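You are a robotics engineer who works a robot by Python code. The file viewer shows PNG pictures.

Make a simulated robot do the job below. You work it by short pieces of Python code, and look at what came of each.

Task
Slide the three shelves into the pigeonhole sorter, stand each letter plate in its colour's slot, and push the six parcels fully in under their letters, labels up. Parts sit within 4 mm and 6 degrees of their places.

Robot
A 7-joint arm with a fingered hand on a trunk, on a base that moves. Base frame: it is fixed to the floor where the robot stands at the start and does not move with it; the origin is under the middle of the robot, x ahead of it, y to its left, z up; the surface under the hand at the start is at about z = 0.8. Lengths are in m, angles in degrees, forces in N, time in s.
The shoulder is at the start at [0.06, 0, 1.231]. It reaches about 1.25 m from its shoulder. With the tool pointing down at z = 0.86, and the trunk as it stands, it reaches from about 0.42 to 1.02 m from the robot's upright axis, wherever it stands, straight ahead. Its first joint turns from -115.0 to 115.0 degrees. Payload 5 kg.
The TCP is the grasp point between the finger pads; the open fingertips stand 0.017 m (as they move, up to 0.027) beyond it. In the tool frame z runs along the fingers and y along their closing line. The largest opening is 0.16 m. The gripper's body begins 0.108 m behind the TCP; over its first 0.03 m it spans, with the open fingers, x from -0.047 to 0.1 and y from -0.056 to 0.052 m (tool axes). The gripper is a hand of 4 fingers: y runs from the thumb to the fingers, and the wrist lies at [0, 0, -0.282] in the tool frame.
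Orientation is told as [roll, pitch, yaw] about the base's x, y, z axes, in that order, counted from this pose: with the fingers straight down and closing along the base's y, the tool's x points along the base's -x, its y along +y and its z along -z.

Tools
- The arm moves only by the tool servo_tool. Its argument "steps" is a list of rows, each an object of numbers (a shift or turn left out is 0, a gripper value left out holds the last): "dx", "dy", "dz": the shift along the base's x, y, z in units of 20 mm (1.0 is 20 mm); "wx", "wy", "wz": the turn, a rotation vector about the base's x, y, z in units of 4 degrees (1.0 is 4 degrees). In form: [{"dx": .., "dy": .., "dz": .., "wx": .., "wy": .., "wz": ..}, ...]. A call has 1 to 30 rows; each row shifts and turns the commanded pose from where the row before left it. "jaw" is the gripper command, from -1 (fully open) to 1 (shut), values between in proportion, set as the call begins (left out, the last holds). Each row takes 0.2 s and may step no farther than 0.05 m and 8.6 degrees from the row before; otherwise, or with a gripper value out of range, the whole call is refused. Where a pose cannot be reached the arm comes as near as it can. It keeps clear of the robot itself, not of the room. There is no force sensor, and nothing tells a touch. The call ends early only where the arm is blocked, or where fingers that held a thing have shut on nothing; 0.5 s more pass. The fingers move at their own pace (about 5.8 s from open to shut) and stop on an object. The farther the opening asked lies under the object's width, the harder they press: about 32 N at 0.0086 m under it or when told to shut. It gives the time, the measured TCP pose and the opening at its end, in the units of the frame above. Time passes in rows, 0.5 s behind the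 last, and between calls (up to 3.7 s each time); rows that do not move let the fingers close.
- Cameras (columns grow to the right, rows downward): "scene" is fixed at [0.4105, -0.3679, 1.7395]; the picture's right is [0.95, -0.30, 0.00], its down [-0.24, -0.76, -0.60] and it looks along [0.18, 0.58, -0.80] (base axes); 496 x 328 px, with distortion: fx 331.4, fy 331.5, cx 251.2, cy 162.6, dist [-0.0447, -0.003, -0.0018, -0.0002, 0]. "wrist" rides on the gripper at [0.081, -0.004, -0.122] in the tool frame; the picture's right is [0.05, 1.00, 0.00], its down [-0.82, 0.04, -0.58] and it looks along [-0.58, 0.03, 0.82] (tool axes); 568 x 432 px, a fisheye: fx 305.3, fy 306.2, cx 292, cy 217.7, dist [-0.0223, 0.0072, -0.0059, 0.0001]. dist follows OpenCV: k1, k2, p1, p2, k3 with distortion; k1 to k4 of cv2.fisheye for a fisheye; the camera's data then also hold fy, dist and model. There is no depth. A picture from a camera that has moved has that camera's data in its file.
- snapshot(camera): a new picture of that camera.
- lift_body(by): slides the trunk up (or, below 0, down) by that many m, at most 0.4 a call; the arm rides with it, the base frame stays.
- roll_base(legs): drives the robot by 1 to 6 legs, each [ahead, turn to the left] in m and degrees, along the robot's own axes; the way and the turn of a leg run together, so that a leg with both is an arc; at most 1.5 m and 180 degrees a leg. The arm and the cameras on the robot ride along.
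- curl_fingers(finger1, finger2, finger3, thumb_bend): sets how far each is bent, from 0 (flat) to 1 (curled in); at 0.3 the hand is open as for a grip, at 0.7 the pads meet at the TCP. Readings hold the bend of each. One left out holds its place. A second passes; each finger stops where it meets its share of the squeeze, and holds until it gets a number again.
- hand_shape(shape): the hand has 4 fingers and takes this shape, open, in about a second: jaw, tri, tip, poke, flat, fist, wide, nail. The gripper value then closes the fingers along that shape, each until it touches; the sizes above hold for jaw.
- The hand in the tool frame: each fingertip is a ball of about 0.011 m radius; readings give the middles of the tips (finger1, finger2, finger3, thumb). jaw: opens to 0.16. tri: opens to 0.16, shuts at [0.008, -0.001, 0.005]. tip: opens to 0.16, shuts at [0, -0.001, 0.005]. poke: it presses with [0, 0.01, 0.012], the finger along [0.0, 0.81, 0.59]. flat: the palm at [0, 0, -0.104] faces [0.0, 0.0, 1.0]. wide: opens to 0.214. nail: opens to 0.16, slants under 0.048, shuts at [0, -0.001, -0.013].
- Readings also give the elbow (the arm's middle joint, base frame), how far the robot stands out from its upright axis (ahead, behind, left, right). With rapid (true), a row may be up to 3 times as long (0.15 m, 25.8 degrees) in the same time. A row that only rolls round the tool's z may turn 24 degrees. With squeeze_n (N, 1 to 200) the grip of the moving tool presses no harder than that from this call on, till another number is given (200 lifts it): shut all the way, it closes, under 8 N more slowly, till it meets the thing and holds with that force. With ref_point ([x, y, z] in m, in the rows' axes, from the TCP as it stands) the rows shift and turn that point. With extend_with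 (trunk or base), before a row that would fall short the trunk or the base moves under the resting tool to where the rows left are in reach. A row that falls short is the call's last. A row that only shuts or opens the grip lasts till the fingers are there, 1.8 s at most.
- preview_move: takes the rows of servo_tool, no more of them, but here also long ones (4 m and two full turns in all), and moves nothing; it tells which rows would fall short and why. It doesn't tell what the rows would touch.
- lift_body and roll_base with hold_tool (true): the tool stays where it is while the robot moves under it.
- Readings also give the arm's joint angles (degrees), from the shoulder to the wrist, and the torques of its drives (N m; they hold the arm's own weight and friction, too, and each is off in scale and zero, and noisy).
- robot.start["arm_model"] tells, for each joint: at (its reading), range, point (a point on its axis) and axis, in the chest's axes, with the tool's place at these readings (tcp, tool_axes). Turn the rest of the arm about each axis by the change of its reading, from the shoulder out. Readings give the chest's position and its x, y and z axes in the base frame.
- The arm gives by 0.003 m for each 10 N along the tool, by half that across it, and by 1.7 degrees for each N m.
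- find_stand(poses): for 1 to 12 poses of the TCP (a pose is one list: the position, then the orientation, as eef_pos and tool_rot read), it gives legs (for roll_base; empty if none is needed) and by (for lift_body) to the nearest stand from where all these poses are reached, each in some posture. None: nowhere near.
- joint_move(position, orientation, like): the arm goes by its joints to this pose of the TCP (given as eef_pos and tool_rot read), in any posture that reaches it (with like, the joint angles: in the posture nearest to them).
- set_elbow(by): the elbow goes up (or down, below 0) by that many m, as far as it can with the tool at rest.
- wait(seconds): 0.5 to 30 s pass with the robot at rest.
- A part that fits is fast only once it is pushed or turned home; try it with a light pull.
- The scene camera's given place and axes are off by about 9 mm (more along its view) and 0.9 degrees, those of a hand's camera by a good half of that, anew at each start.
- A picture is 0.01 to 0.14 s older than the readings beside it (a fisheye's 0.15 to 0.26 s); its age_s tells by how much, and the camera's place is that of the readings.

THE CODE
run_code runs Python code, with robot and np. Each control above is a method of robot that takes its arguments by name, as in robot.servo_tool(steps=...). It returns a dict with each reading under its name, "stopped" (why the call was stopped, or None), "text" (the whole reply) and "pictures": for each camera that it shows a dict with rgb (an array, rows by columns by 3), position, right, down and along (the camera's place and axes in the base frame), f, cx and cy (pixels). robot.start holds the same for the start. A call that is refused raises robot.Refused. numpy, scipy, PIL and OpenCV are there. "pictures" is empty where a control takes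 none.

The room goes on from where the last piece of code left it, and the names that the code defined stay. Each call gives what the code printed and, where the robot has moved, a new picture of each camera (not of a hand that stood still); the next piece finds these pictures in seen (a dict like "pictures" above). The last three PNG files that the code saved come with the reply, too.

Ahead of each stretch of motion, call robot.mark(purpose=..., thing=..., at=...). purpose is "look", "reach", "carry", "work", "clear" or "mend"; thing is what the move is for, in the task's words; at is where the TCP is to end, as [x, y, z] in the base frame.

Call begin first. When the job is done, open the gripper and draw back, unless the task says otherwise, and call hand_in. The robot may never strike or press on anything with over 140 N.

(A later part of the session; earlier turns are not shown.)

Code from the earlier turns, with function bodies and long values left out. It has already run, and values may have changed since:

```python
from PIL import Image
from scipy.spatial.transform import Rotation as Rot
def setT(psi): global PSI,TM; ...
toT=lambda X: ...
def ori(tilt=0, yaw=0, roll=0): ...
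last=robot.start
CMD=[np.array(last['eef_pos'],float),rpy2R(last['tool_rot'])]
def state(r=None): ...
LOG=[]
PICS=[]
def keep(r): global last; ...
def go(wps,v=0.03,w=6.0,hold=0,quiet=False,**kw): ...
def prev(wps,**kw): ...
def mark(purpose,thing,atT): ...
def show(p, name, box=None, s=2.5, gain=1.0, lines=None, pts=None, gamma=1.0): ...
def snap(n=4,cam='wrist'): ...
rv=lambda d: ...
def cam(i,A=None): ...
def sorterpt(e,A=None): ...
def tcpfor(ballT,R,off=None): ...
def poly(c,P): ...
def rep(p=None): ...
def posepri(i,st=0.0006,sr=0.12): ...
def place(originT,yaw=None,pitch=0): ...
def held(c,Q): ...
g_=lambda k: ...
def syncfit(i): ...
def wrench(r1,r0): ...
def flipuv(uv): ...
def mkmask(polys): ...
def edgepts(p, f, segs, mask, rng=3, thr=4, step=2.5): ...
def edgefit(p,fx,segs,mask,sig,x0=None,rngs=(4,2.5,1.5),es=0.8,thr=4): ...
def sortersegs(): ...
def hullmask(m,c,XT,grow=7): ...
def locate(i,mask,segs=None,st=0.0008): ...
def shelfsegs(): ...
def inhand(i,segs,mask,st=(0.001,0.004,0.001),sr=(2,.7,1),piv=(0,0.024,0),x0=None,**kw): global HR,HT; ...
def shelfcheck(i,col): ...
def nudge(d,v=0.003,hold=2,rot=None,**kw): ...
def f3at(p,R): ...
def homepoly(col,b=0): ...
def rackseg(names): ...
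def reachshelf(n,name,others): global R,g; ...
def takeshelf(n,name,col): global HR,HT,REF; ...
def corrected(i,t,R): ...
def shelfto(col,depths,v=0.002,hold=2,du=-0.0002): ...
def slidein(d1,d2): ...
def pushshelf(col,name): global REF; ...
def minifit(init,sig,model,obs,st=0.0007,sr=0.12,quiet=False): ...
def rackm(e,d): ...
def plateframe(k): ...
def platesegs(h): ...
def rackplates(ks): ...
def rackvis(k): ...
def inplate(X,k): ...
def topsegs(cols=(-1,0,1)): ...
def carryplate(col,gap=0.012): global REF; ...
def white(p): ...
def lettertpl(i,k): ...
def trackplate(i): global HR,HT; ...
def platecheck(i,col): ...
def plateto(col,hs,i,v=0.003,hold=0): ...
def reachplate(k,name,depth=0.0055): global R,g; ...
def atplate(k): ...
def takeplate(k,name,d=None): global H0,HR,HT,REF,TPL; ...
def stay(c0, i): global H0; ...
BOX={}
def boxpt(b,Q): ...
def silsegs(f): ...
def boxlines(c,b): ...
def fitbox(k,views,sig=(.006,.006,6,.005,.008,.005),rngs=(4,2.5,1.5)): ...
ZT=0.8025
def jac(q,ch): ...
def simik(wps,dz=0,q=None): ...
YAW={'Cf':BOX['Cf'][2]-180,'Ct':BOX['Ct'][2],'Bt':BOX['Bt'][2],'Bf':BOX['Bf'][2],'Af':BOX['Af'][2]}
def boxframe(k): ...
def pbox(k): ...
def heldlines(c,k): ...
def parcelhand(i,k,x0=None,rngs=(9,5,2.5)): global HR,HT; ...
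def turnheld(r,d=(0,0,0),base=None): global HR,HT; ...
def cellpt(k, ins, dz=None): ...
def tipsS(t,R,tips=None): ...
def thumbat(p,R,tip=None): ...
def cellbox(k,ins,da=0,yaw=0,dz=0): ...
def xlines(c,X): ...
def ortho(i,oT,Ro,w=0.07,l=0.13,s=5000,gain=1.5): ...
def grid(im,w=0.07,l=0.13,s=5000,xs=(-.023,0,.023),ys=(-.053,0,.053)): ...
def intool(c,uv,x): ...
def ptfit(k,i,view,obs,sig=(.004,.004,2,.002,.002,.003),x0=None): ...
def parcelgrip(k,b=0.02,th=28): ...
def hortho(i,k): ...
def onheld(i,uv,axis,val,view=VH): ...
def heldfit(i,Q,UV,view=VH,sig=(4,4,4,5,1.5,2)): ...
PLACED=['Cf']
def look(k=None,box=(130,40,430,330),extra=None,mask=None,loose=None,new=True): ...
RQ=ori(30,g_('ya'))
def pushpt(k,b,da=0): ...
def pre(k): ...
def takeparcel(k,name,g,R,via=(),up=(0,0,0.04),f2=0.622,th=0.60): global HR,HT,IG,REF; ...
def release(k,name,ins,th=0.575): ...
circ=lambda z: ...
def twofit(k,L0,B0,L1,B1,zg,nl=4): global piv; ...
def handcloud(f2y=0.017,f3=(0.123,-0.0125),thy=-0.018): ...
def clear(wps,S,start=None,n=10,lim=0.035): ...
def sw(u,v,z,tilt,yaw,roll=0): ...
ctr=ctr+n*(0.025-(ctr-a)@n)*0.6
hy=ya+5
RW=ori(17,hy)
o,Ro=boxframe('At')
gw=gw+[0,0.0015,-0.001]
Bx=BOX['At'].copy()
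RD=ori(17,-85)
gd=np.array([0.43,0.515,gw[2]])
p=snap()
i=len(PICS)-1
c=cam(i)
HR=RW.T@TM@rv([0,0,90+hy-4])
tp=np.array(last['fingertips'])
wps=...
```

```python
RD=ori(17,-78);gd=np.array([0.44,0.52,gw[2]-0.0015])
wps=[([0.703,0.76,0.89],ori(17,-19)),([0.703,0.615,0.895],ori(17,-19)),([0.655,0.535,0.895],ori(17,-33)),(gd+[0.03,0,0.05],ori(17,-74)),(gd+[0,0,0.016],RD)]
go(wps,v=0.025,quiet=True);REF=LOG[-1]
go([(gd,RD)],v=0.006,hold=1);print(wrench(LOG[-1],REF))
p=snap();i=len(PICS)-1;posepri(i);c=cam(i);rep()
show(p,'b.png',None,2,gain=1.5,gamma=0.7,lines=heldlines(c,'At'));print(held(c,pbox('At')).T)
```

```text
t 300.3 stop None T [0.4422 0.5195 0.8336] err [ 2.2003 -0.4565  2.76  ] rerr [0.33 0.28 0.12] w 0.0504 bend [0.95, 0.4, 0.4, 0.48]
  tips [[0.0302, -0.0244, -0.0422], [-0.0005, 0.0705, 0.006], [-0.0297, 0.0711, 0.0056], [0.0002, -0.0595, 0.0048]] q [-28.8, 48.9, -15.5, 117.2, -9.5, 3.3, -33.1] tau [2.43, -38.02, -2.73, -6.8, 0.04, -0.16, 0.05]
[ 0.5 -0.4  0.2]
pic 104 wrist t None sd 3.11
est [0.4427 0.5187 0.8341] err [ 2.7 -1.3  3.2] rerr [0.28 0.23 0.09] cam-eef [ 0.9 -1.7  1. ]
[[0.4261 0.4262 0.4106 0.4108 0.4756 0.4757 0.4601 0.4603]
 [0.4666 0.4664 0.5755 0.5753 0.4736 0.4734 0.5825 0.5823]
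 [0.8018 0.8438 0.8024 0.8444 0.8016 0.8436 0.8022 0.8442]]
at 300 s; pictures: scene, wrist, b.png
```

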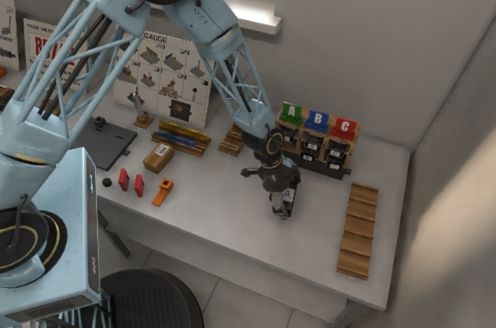

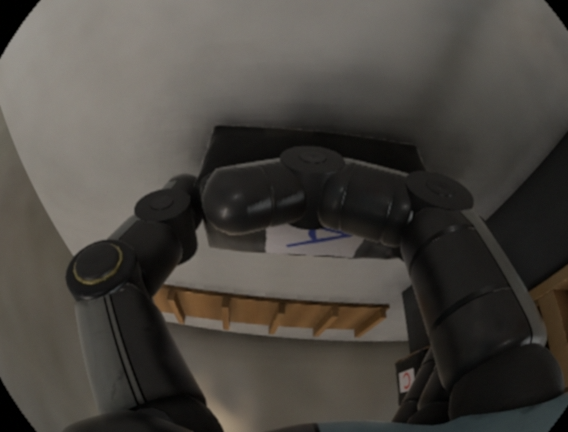

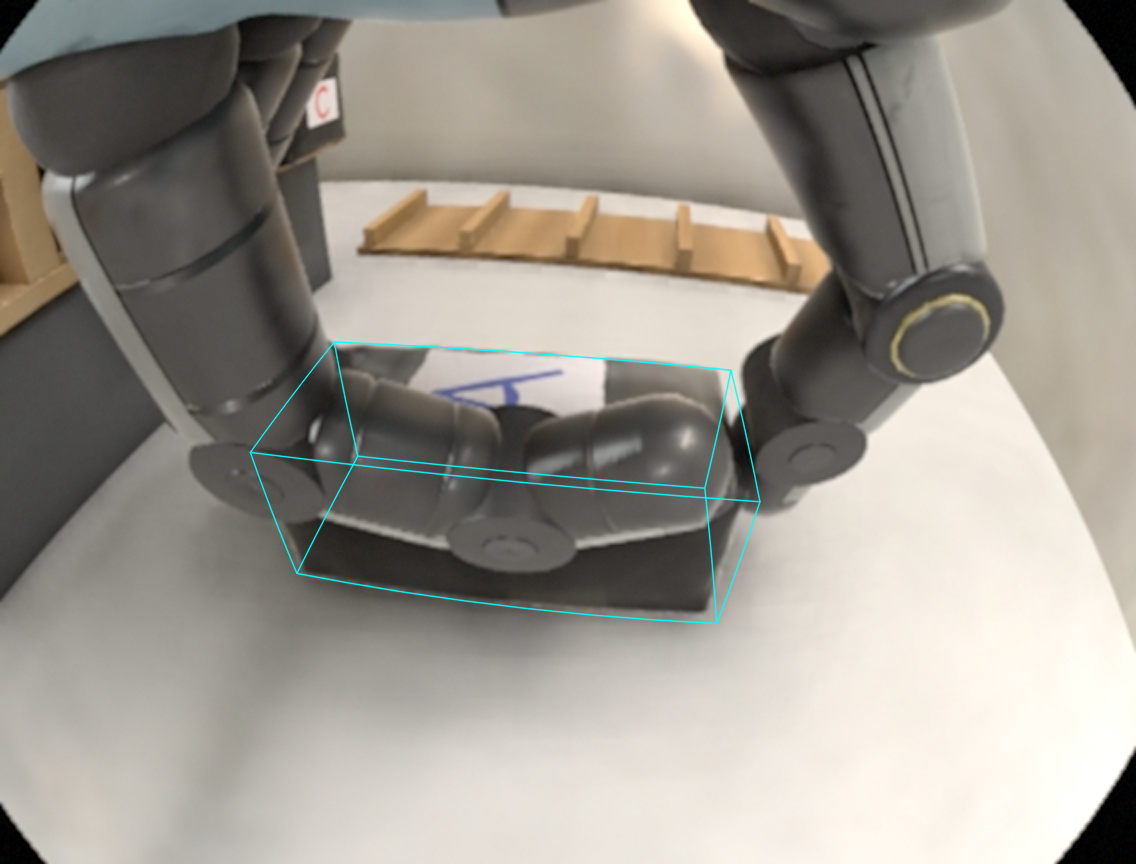

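```python
X=held(c,pbox('At'));BOX['At'][:3]=[X[:,0].mean()+0.001,X[:,1].mean(),9.3];YAW['At']=9.3
g,R=parcelgrip('At',0.014,20)
mark('clear','tall parcel A',gd+[0,-0.002,0.045])
keep(robot.curl_fingers(finger2=0.35,finger3=0.32,thumb_bend=0.39));state()
go([(gd+[0,-0.002,0.045],RD)],v=0.015,quiet=True)
mark('reach','tall parcel A',g)
keep(robot.curl_fingers(finger2=0.52,thumb_bend=0.52))
wps=[([0.447,0.497,0.882],ori(15,-35)),(g+[0,0,0.042],R)];prev(wps)
go(wps,hold=2)
i=pre('At')
```

```text
t 301.4 stop None T [0.442  0.5195 0.8341] err [ 1.9826 -0.5077  3.26  ] rerr [0.33 0.28 0.12] w 0.0616 bend [0.95, 0.35, 0.33, 0.41]
  tips [[0.0302, -0.0244, -0.0422], [-0.0001, 0.0806, 0.0053], [-0.0292, 0.0836, 0.0073], [0.0002, -0.0787, 0.0046]] q [-28.8, 48.8, -15.5, 117.2, -9.5, 3.3, -33.1] tau [2.1, -36.9, -3.24, -6.05, 0.16, -0.01, 0.07]
every row is in reach
fingertips at the last pose, as now bent (base frame): [[0.655, 0.032, 0.908], [0.617, 0.106, 0.872], [0.597, 0.151, 0.883], [0.699, 0.057, 0.875]]
t 308.0 stop None T [0.4526 0.4814 0.8771] err [ 1.9081 -1.0686  1.8331] rerr [-0.3  -0.05 -0.3 ] w 0.0456 bend [0.95, 0.52, 0.32, 0.52]
  tips [[0.0302, -0.0244, -0.0422], [0.0002, 0.0469, 0.0058], [-0.0301, 0.0859, 0.0061], [0.0001, -0.0491, 0.0048]] q [31.8, 50.8, 38.2, 120.2, -55.0, 13.0, -103.1] tau [2.17, -34.76, 10.65, -6.91, 0.26, -0.34, 0.03]
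pic 105 wrist t None sd 3.31
at 308 s; pictures: scene, wrist, a.png, b.png
```

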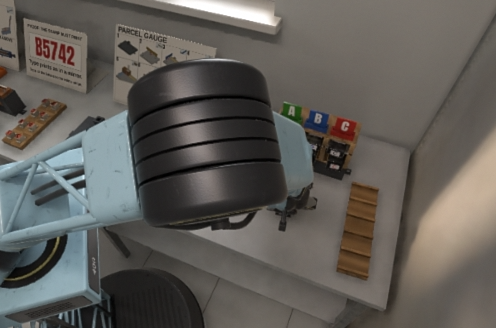

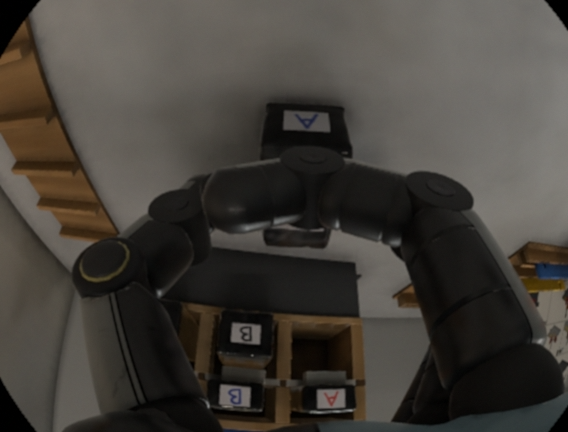

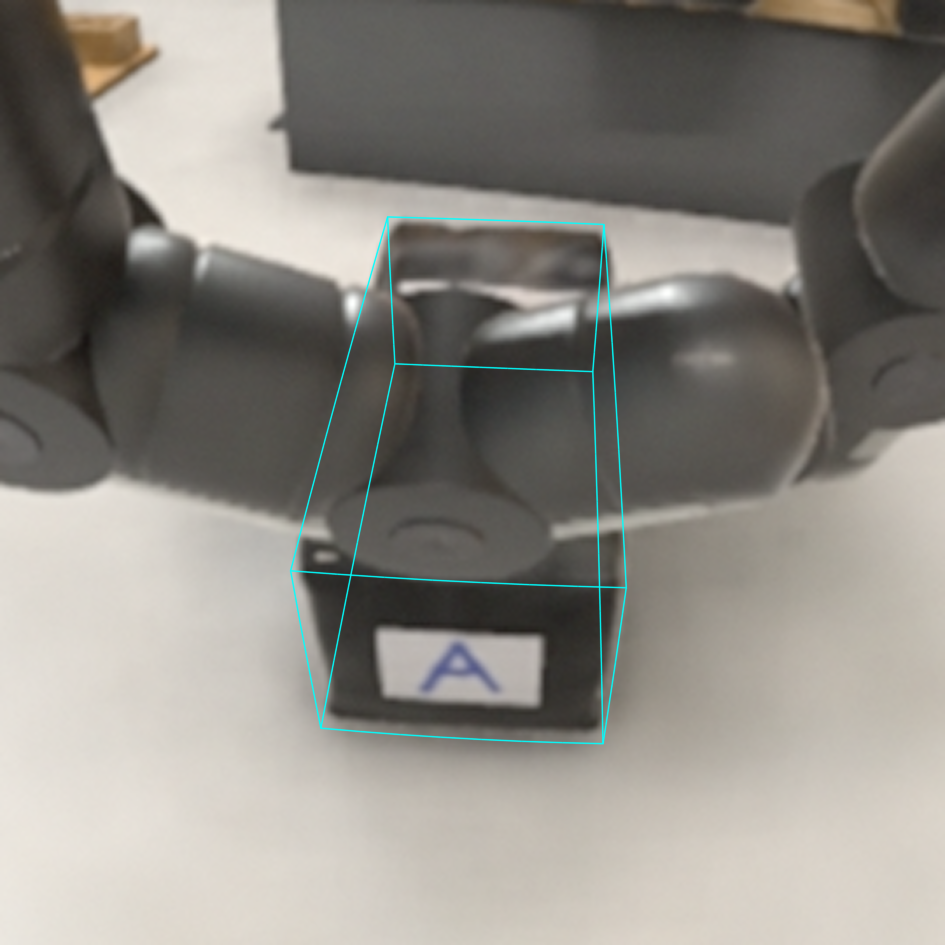

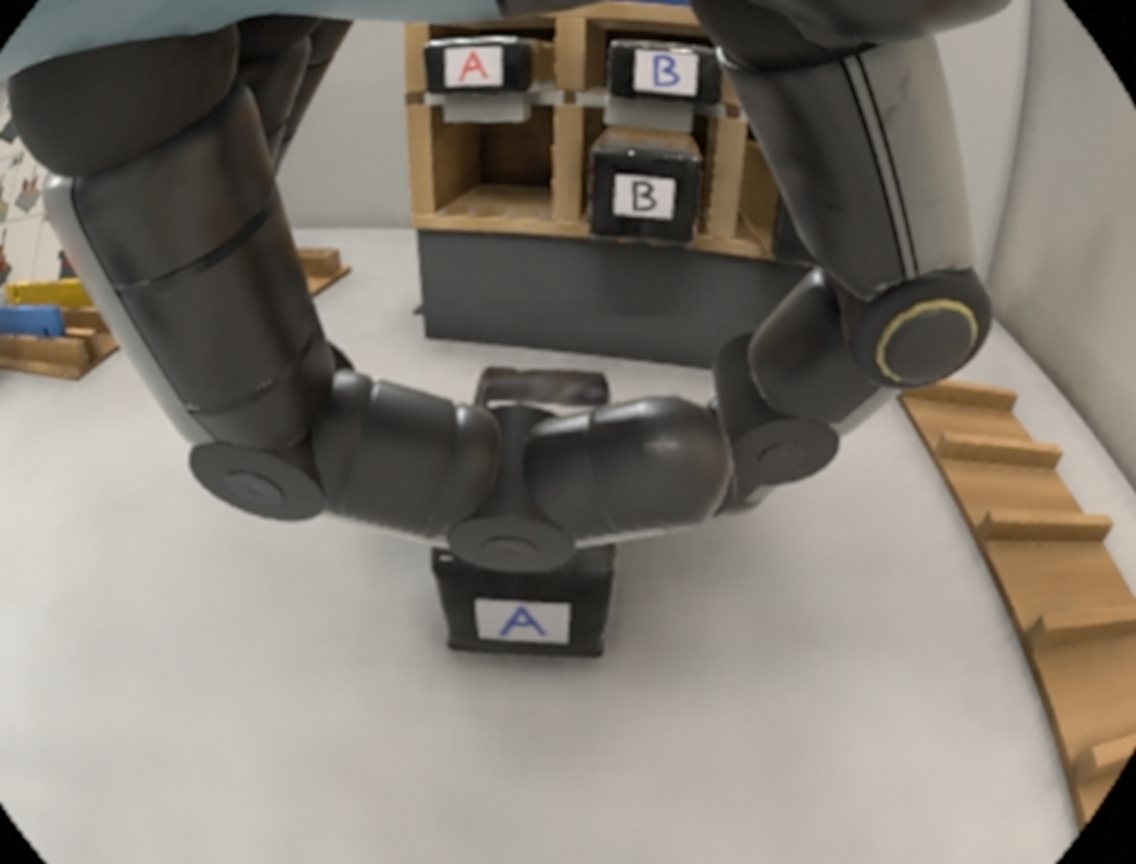

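```python
BOX['At'][:2]+=(rv([0,0,YAW['At']])@[0.0003,0.0015,0])[:2]
g,R=parcelgrip('At',0.0155,20);g+=[-0.001,0,-0.001]
takeparcel('At','tall parcel A',g,R,up=[-0.004,0,0.042])
```

```text
t 309.5 stop None T [0.4513 0.4852 0.8356] err [ 1.74   -0.262   3.3331] rerr [-0.42  0.12 -0.33] w 0.0456 bend [0.95, 0.52, 0.32, 0.52]
  tips [[0.0302, -0.0244, -0.0422], [0.0002, 0.0469, 0.0058], [-0.0301, 0.0859, 0.0061], [0.0001, -0.0491, 0.0048]] q [26.5, 53.5, 31.8, 118.7, -57.4, 8.2, -100.5] tau [1.41, -36.74, 8.67, -5.39, 0.05, -0.41, 0.13]
t 310.6 stop None T [0.4532 0.4856 0.8372] err [3.6222 0.1348 4.9331] rerr [-0.13  0.17 -0.33] w 0.0409 bend [0.95, 0.55, 0.32, 0.61]
  tips [[0.0302, -0.0244, -0.0422], [0.0002, 0.0411, 0.0085], [-0.0301, 0.0859, 0.0061], [-0.0003, -0.031, 0.0041]] q [26.8, 53.4, 32.2, 118.7, -57.3, 8.4, -100.6] tau [2.35, -34.02, 9.06, -4.25, 0.36, 0.03, -0.02]
pic 106 wrist t None sd 3.36
t 312.2 stop None T [0.4467 0.485  0.8771] err [ 1.1819 -0.4152  2.8331] rerr [-0.41  0.03 -0.37] w 0.0399 bend [0.95, 0.53, 0.32, 0.62]
  tips [[0.0302, -0.0244, -0.0422], [-0.0001, 0.0427, 0.0091], [-0.0301, 0.0859, 0.0061], [0.0005, -0.0285, 0.0041]] q [30.7, 50.5, 37.7, 120.4, -55.2, 12.5, -102.0] tau [3.19, -34.73, 9.92, -6.86, 0.23, -0.47, 0.15]
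pic 107 wrist t None sd 2.17
at 312 s; pictures: scene, wrist, a.png, b.png, c.png
```

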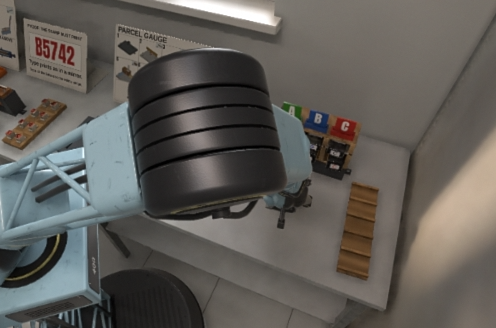

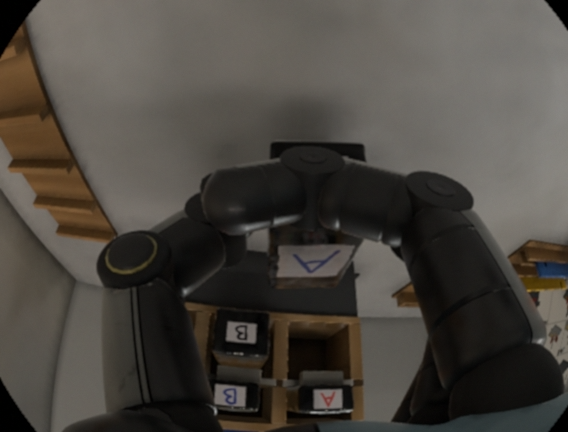

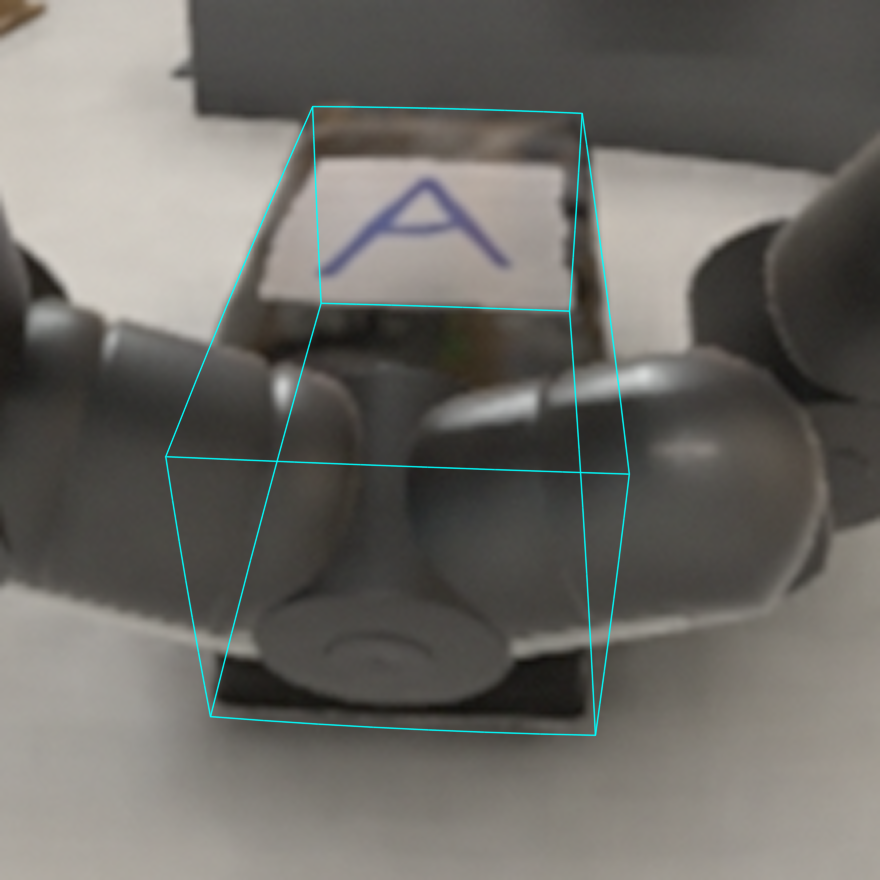

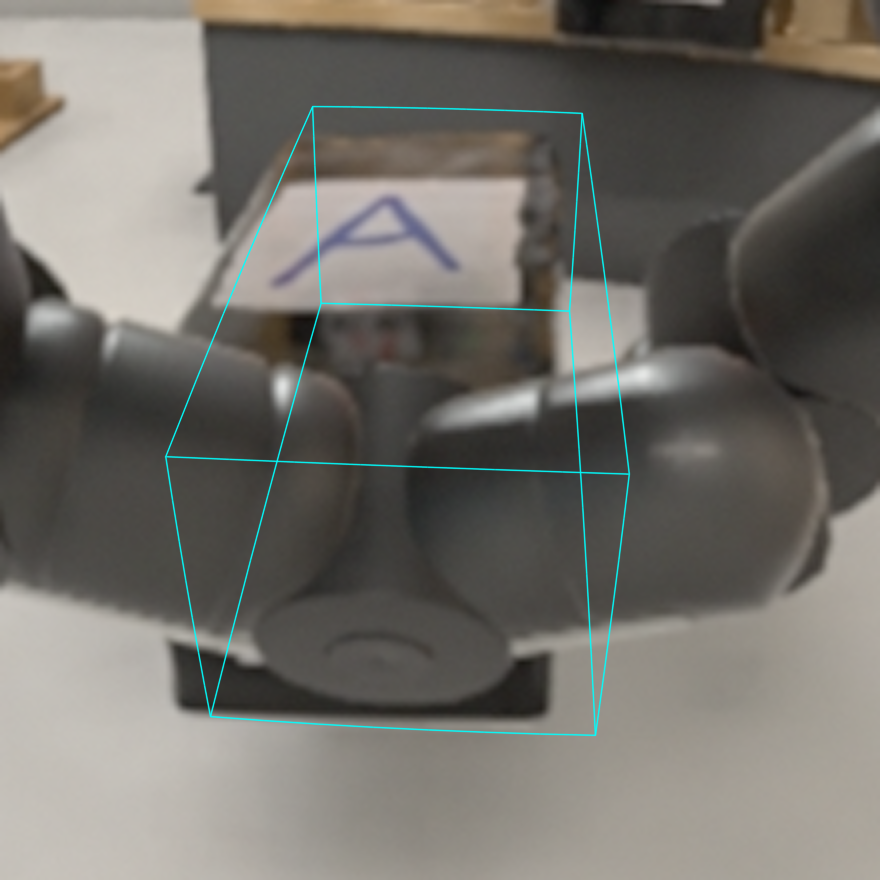

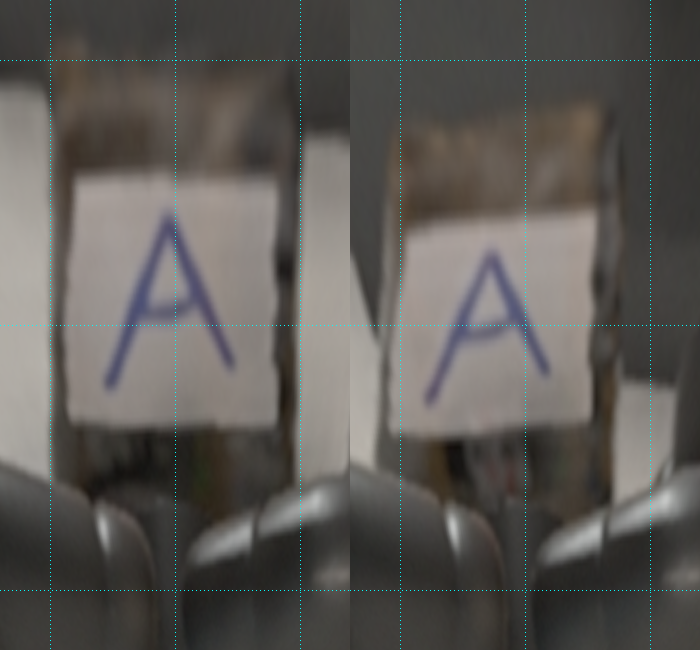

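```python
twofit('At',[(314,157),(563,167),(572,311),(259,298)],[(215,707),(587,722)],[(286,183),(526,178),(521,305),(212,307)],[(179,713),(548,719)],0.029)
t,R=place(cellpt('At',-0.04,0.004));print(t,np.degrees(Rot.from_matrix(TM.T@R@ori(20).T@TM).as_rotvec()))
print(tipsS(*place(cellpt('At',0.060,0.001))))
wps=[([0.405,0.515,0.913],R),(t,R)]
prev(wps);go(wps,v=0.02,hold=2)
i=look('At')
clear([place(cellpt('At',0.060,0.001))],handcloud(0.043,(0.086,0.006),-0.0285))
```

```text
x [ 0.  -0.  -0.2 -0.1  0.4  1.4] res [-0.2  1.3 -0.   0.4 -0.2  1.3 -0.   0.4  1.3 -0.8 -1.  -0.1 -1.9 -1.4  2.  -2. ]
[[-20.4  20.3  20.1 -20.3]
 [ 25.9  24.5 -23.1 -22.3]
 [ 42.   42.   42.   42. ]]
x [-3.4 -3.7 -1.3 -6.2 -0.4  0.2] res [ 0.6  0.1 -0.5 -0.1  0.4 -0.2 -0.1 -0.4  0.2  0.8 -0.6 -0.3]
tips in parcel [[-34.6 -38.6  26.4]
 [ 36.8 -39.6  25.9]]
[0.3951 0.5373 0.9153] [3.1766 3.9524 1.5613]
[[ -44.6  -80.2  937.5]
 [-114.9  -33.6  906.9]
 [-157.6   -8.2  924.4]
 [ -43.6  -34.6  906.4]]
every row is in reach
fingertips at the last pose, as now bent (base frame): [[0.642, 0.107, 0.943], [0.617, 0.188, 0.913], [0.6, 0.234, 0.93], [0.671, 0.142, 0.912]]
t 313.9 stop None T [0.3977 0.5373 0.9175] err [ 2.5873 -0.0049  2.184 ] rerr [-0.28  0.23  0.1 ] w 0.0399 bend [0.95, 0.53, 0.32, 0.62]
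  tips [[0.0302, -0.0244, -0.0422], [-0.0001, 0.0427, 0.0091], [-0.0301, 0.0859, 0.0061], [0.0005, -0.0285, 0.0041]] q [26.7, 46.9, 40.2, 121.8, -48.9, 10.4, -93.3] tau [2.41, -33.47, 9.77, -7.78, 0.19, -0.62, 0.07]
pic 108 wrist t None sd 2.25
locate 108 n 229 mad 0.46 d [ 0.6 -1.4 -0.1] [-0.06 -0.08  0.09] err [ 4.  -1.3  1.7]
[[-101.4 -101.3 -101.8 -101.7  -51.4  -51.3  -51.8  -51.7]
 [-151.6 -151.4  -41.6  -41.4 -151.5 -151.2  -41.5  -41.2]
 [ 885.3  927.3  884.7  926.7  885.2  927.2  884.6  926.6]]
[[ -40.4 -181.3  942.3]
 [-111.  -135.2  911.7]
 [-153.7 -109.8  929.1]
 [ -39.6 -135.9  911. ]]
0 [0.394 0.637 0.912] {'parcels': (-7, 'tht', 1.0), 'sorter': (18, 'f3', 1.0), 'plates': (26, 'tht', 1.0)}
at 314 s; pictures: scene, wrist, a.png, b.png
```

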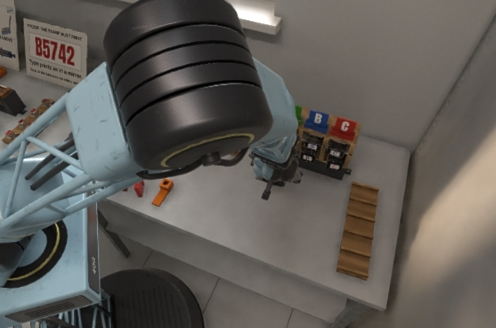

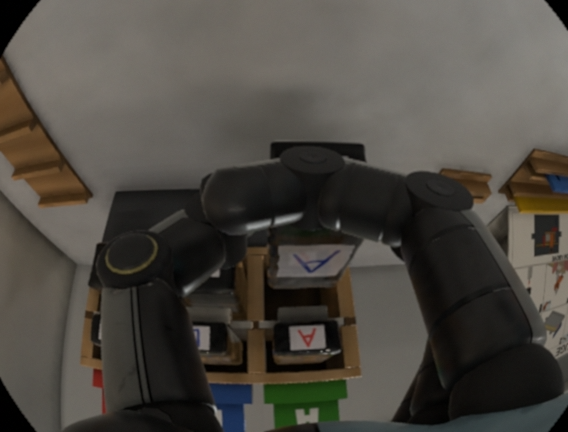

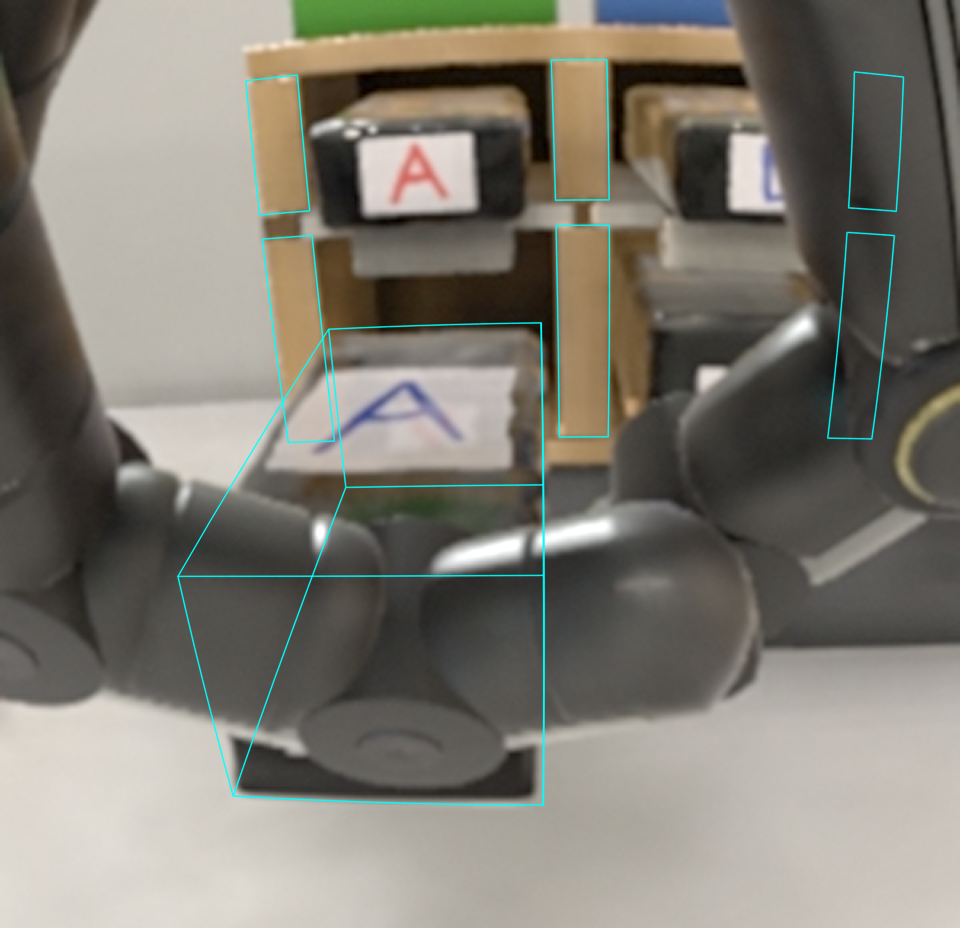

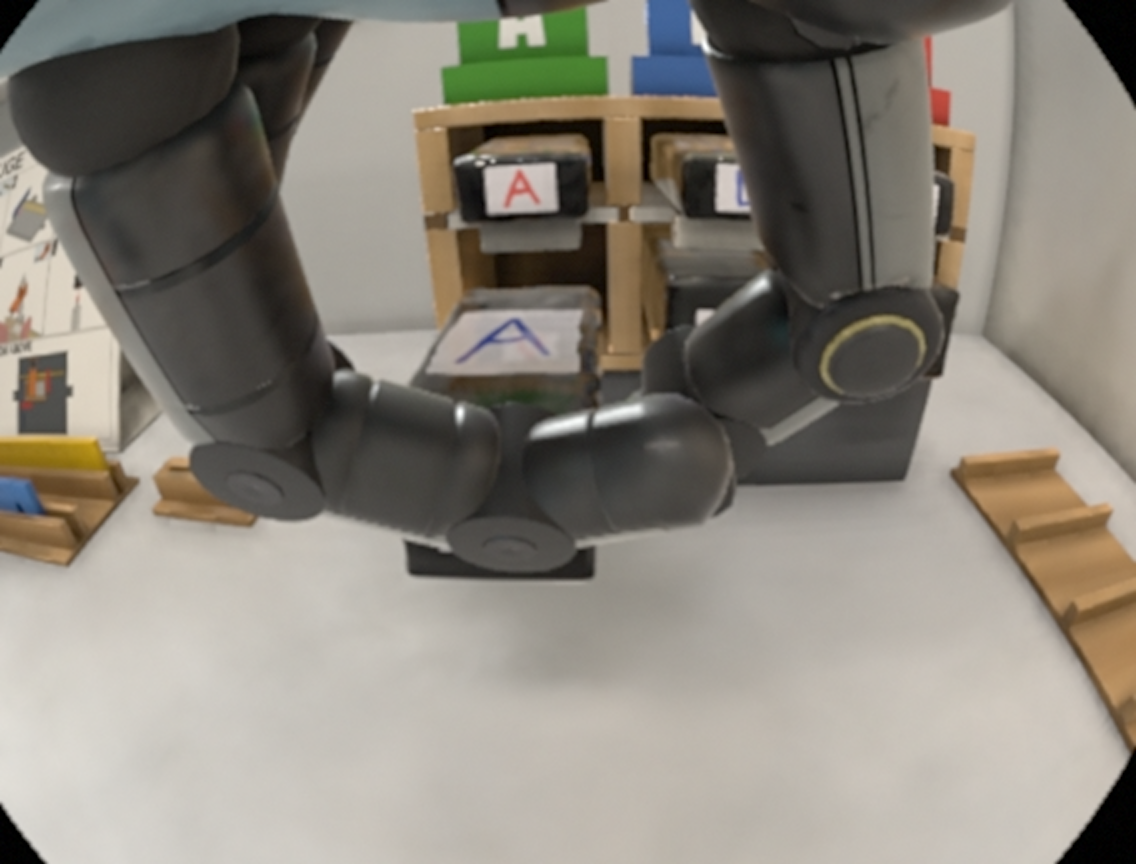

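```python
REF=LOG[-1]
off=np.array([-0.0018,0,-0.001])
w=[place(cellpt('At',a,b)) for a,b in ((-0.012,0.0045),(-0.002,0.007),(0.047,0.006),(0.060,0.0))]
go([(t+off,R) for t,R in w],v=0.012,hold=2);print(wrench(LOG[-1],REF))
i=look('At')
```

```text
t 316.4 stop None T [0.3957 0.6369 0.9139] err [ 3.1204 -0.4148  3.584 ] rerr [-0.28  0.32  0.14] w 0.0399 bend [0.95, 0.53, 0.32, 0.62]
  tips [[0.0302, -0.0244, -0.0422], [-0.0001, 0.0427, 0.0091], [-0.0301, 0.0859, 0.0061], [0.0005, -0.0285, 0.0041]] q [18.3, 51.8, 40.6, 110.7, -47.0, 15.9, -90.9] tau [1.79, -37.92, 10.98, -8.75, 0.07, -0.66, 0.12]
[-0.2 -2.6  7.2]
pic 109 wrist t None sd 2.36
locate 109 n 383 mad 0.23 d [-0.1  0.7 -0.9] [-0.01 -0.17  0.05] err [3.3 0.  2.6]
[[-103.9 -103.7 -104.4 -104.2  -53.9  -53.7  -54.4  -54.2]
 [ -50.2  -50.1   59.8   59.9  -50.   -49.9   60.    60.1]
 [ 881.3  923.3  881.1  923.1  881.1  923.1  880.9  922.9]]
[[ -42.8  -80.   938.1]
 [-113.4  -33.8  907.7]
 [-156.1   -8.5  925.3]
 [ -42.1  -34.5  906.9]]
at 316 s; pictures: scene, wrist, a.png, b.png
```

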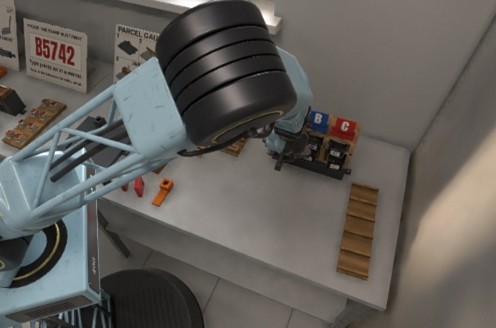

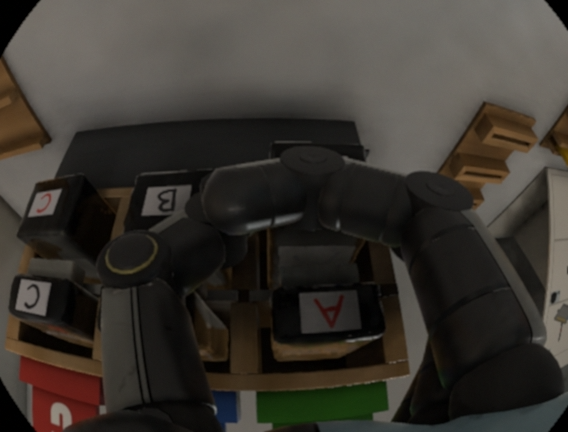

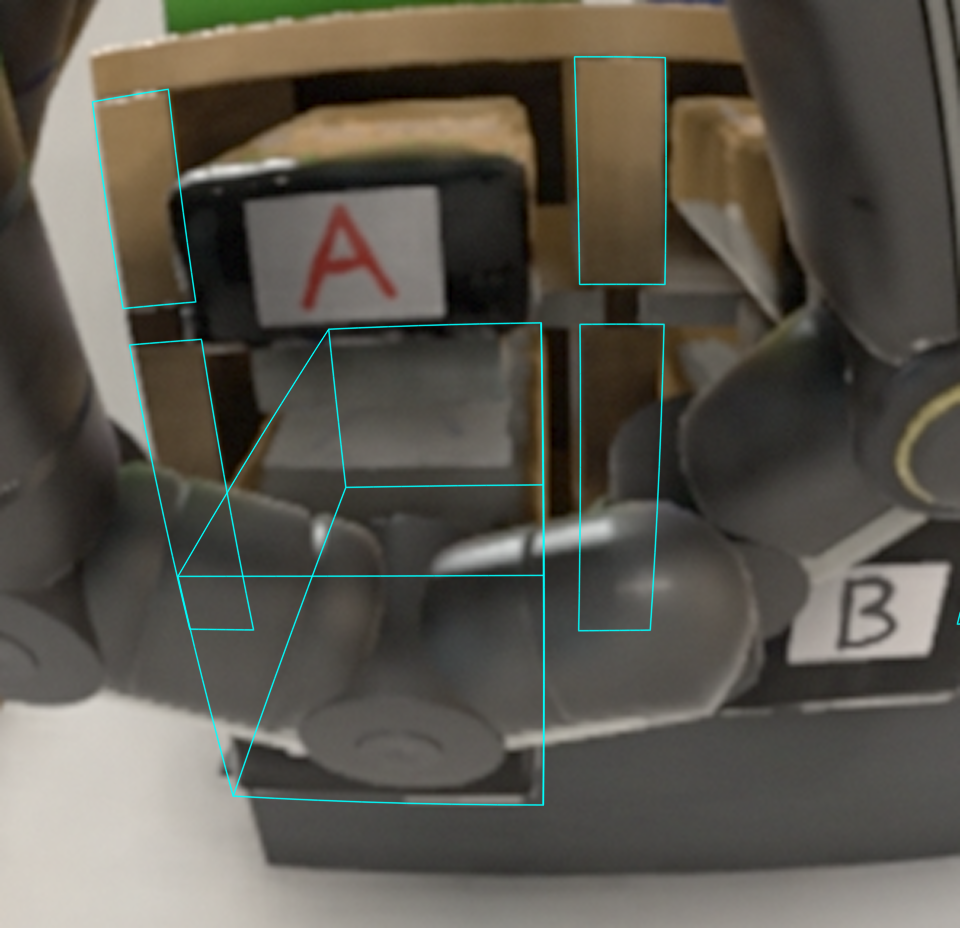

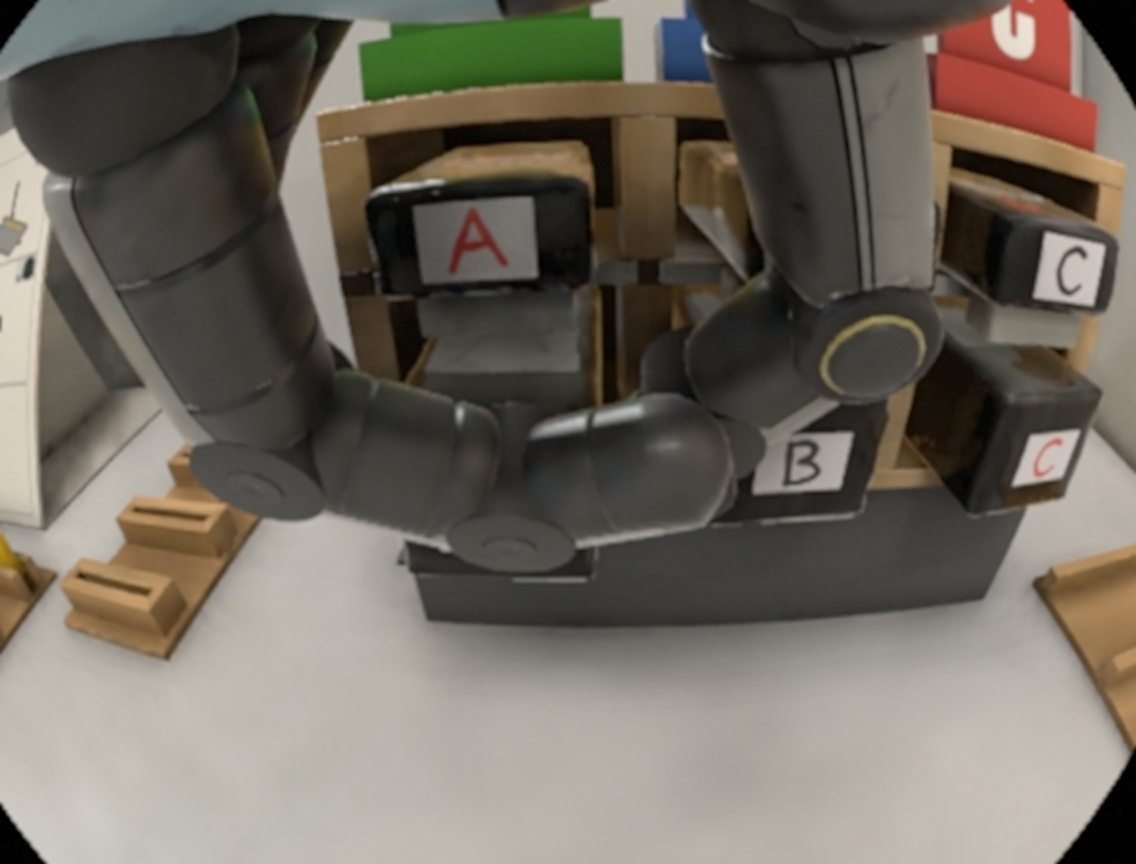

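```python
release('At','tall parcel A',0.060,0.599)
i=look(loose=cellbox('At',0.062),box=(160,70,380,310))
```

```text
t 317.7 stop None T [0.3953 0.6349 0.9143] err [ 2.6593 -2.3609  3.984 ] rerr [-0.18  0.23 -0.3 ] w 0.0415 bend [0.95, 0.5, 0.32, 0.55]
  tips [[0.0302, -0.0244, -0.0422], [-0.0003, 0.0498, 0.0095], [-0.0301, 0.0859, 0.0061], [0.0, -0.0409, 0.0027]] q [17.8, 51.3, 40.0, 111.1, -47.0, 15.4, -90.1] tau [1.4, -37.9, 11.79, -10.98, -0.19, -1.67, -0.04]
t 320.4 stop None T [0.3863 0.5974 0.9056] err [2.0645 0.1282 2.1699] rerr [-0.3   0.26  0.12] w 0.0403 bend [0.95, 0.67, 0.32, 0.67]
  tips [[0.0302, -0.0244, -0.0422], [-0.0001, 0.0162, 0.0059], [-0.0301, 0.0859, 0.0061], [0.0004, -0.0195, 0.0033]] q [8.1, 44.0, 22.7, 121.2, -48.4, -6.8, -85.8] tau [2.27, -34.82, 6.51, -7.76, 0.08, -0.68, 0.09]
pic 110 wrist t None sd 1.72
locate 110 n 326 mad 0.33 d [ 0.4  1.2 -0.9] [ 0.3  -0.16  0.26] err [2.8 1.4 0.9]
[[ -54.6 -122.1  925.6]
 [ -95.6  -72.   899.3]
 [-165.4  -46.3  914.5]
 [ -59.9  -73.6  901.2]]
at 320 s; pictures: scene, wrist, a.png, b.png
```

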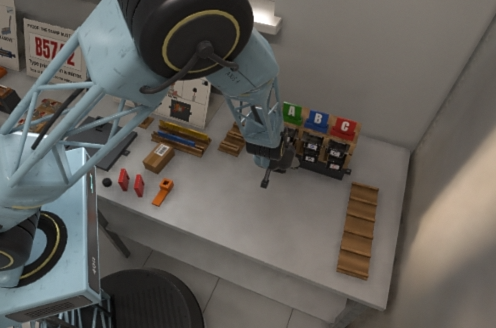

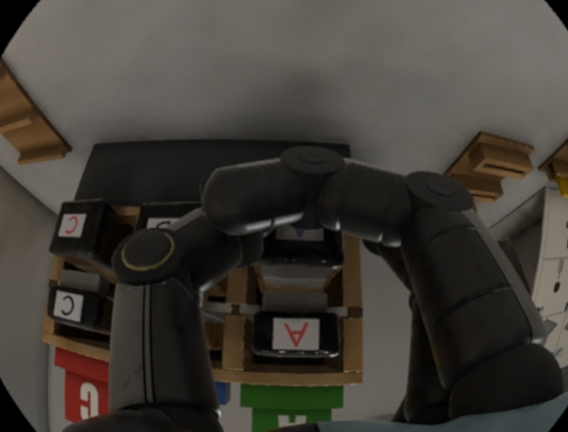

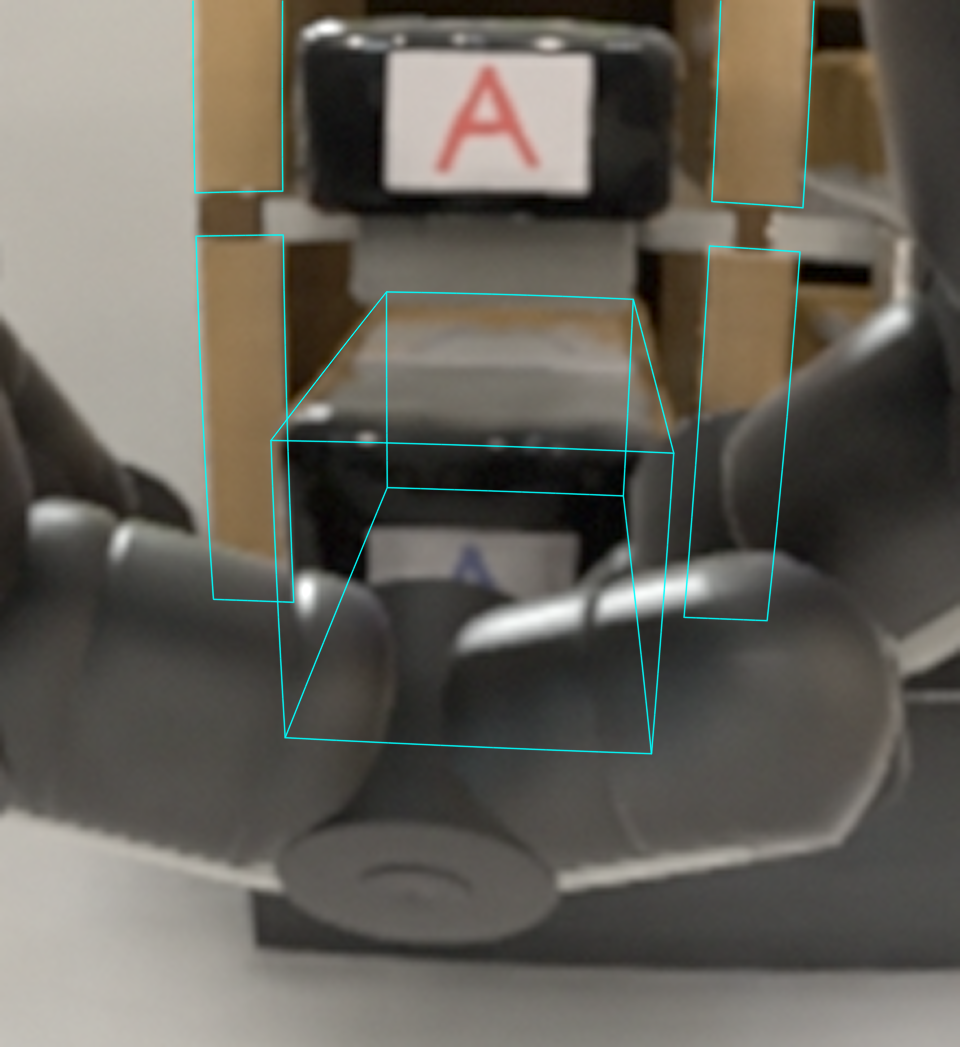

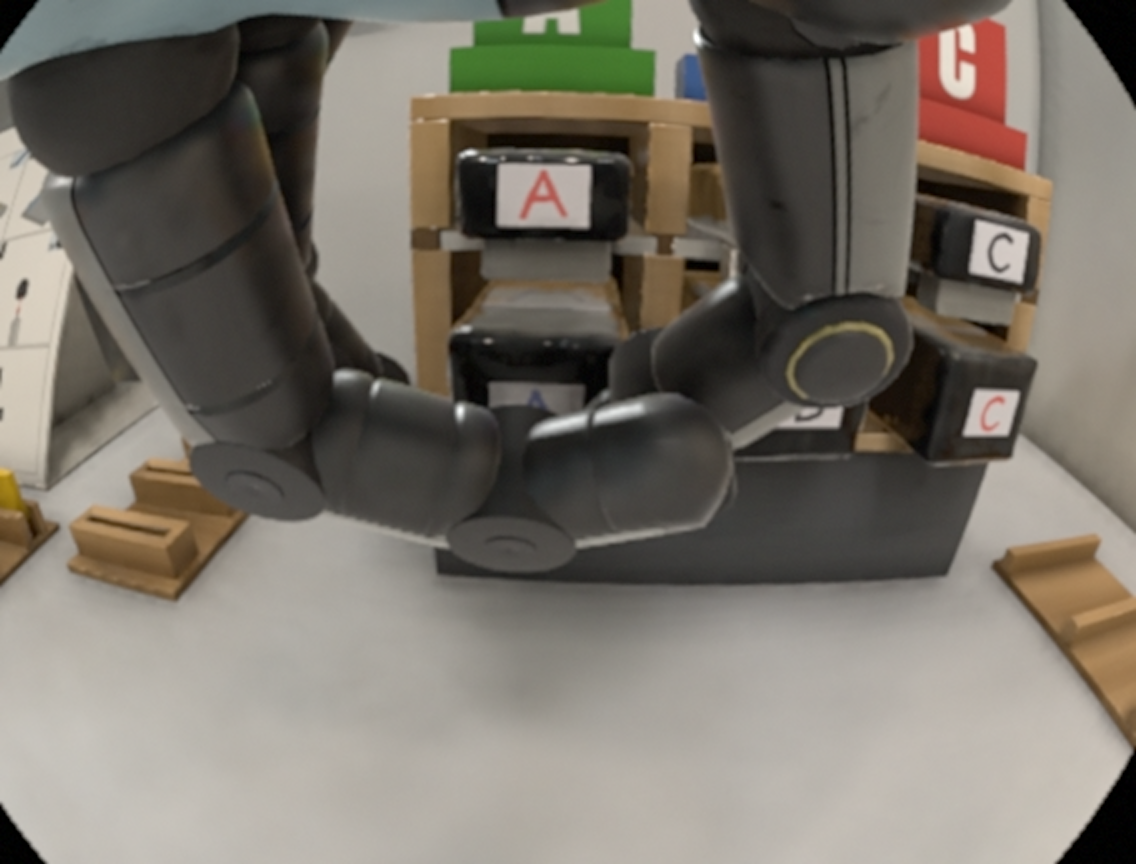

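```python
mark('work','tall parcel A',pushpt('At',-0.036));REF=LOG[-1]
go([(pushpt('At',-0.0355,-0.0017),RQ)],v=0.007,hold=1);F=wrench(LOG[-1],REF);print(F)
i=look(loose=cellbox('At',0.085),box=(160,70,380,310));PLACED.append('At')
Image.open('a.png').save('c.png')
if toT(np.array(last['eef_pos'])-CMD[0])[1]<-0.004:
    s=toT(CMD[0]);e=sorterpt((-0.008,-0.16,0.895))
    mark('clear','tall parcel A',e)
    go([(s+[0,-0.035,0],RQ),(e,ori(22,g_('ya')))],v=0.02,hold=2)
    i=look(box=(130,10,410,210),extra=lambda c:sum([poly(c,cellbox(k,0.085)[[0,1,5,4]]) for k in PLACED],[]))
```

```text
t 322.0 stop None T [0.3854 0.6308 0.9042] err [ 1.6845 -4.9899  0.7699] rerr [-0.7   0.26 -0.38] w 0.0406 bend [0.95, 0.67, 0.32, 0.67]
  tips [[0.0302, -0.0244, -0.0422], [-0.0001, 0.0162, 0.0059], [-0.0301, 0.0859, 0.0061], [-0.0006, -0.0181, 0.0044]] q [6.5, 45.7, 24.0, 117.3, -47.9, -3.5, -84.5] tau [-1.51, -37.83, 11.26, -15.59, 0.14, -3.88, 0.02]
[ 2.3 13.9 -0.6]
pic 111 wrist t None sd 1.59
locate 111 n 377 mad 0.33 d [-0.7  0.5 -0.6] [ 0.32 -0.33  0.18] err [ 2.2 -5.6  0.6]
[[ -55.9  -90.6  925.6]
 [ -96.4  -40.4  899. ]
 [-166.   -14.   914. ]
 [ -62.1  -40.8  900.4]]
t 324.4 stop None T [0.4618 0.5128 0.8979] err [ 2.7351 -1.3685  2.9   ] rerr [-0.4   0.18 -0.25] w 0.0405 bend [0.95, 0.67, 0.32, 0.67]
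  tips [[0.0302, -0.0244, -0.0422], [-0.0001, 0.0162, 0.0059], [-0.0301, 0.0859, 0.0061], [-0.0001, -0.0196, 0.0041]] q [27.8, 48.2, 36.3, 118.9, -54.7, 10.3, -91.9] tau [2.26, -35.05, 9.23, -6.91, 0.18, -0.46, 0.12]
pic 112 wrist t None sd 2.95
locate 112 n 224 mad 0.38 d [ 0.   0.4 -0.2] [-0.01  0.06  0.02] err [3.3 0.  2.8]
[[  19.7 -203.7  925.8]
 [ -20.9 -157.7  892.4]
 [ -90.5 -129.4  903.5]
 [  14.9 -158.5  893.9]]
at 324 s; pictures: scene, wrist, c.png, a.png, b.png
```

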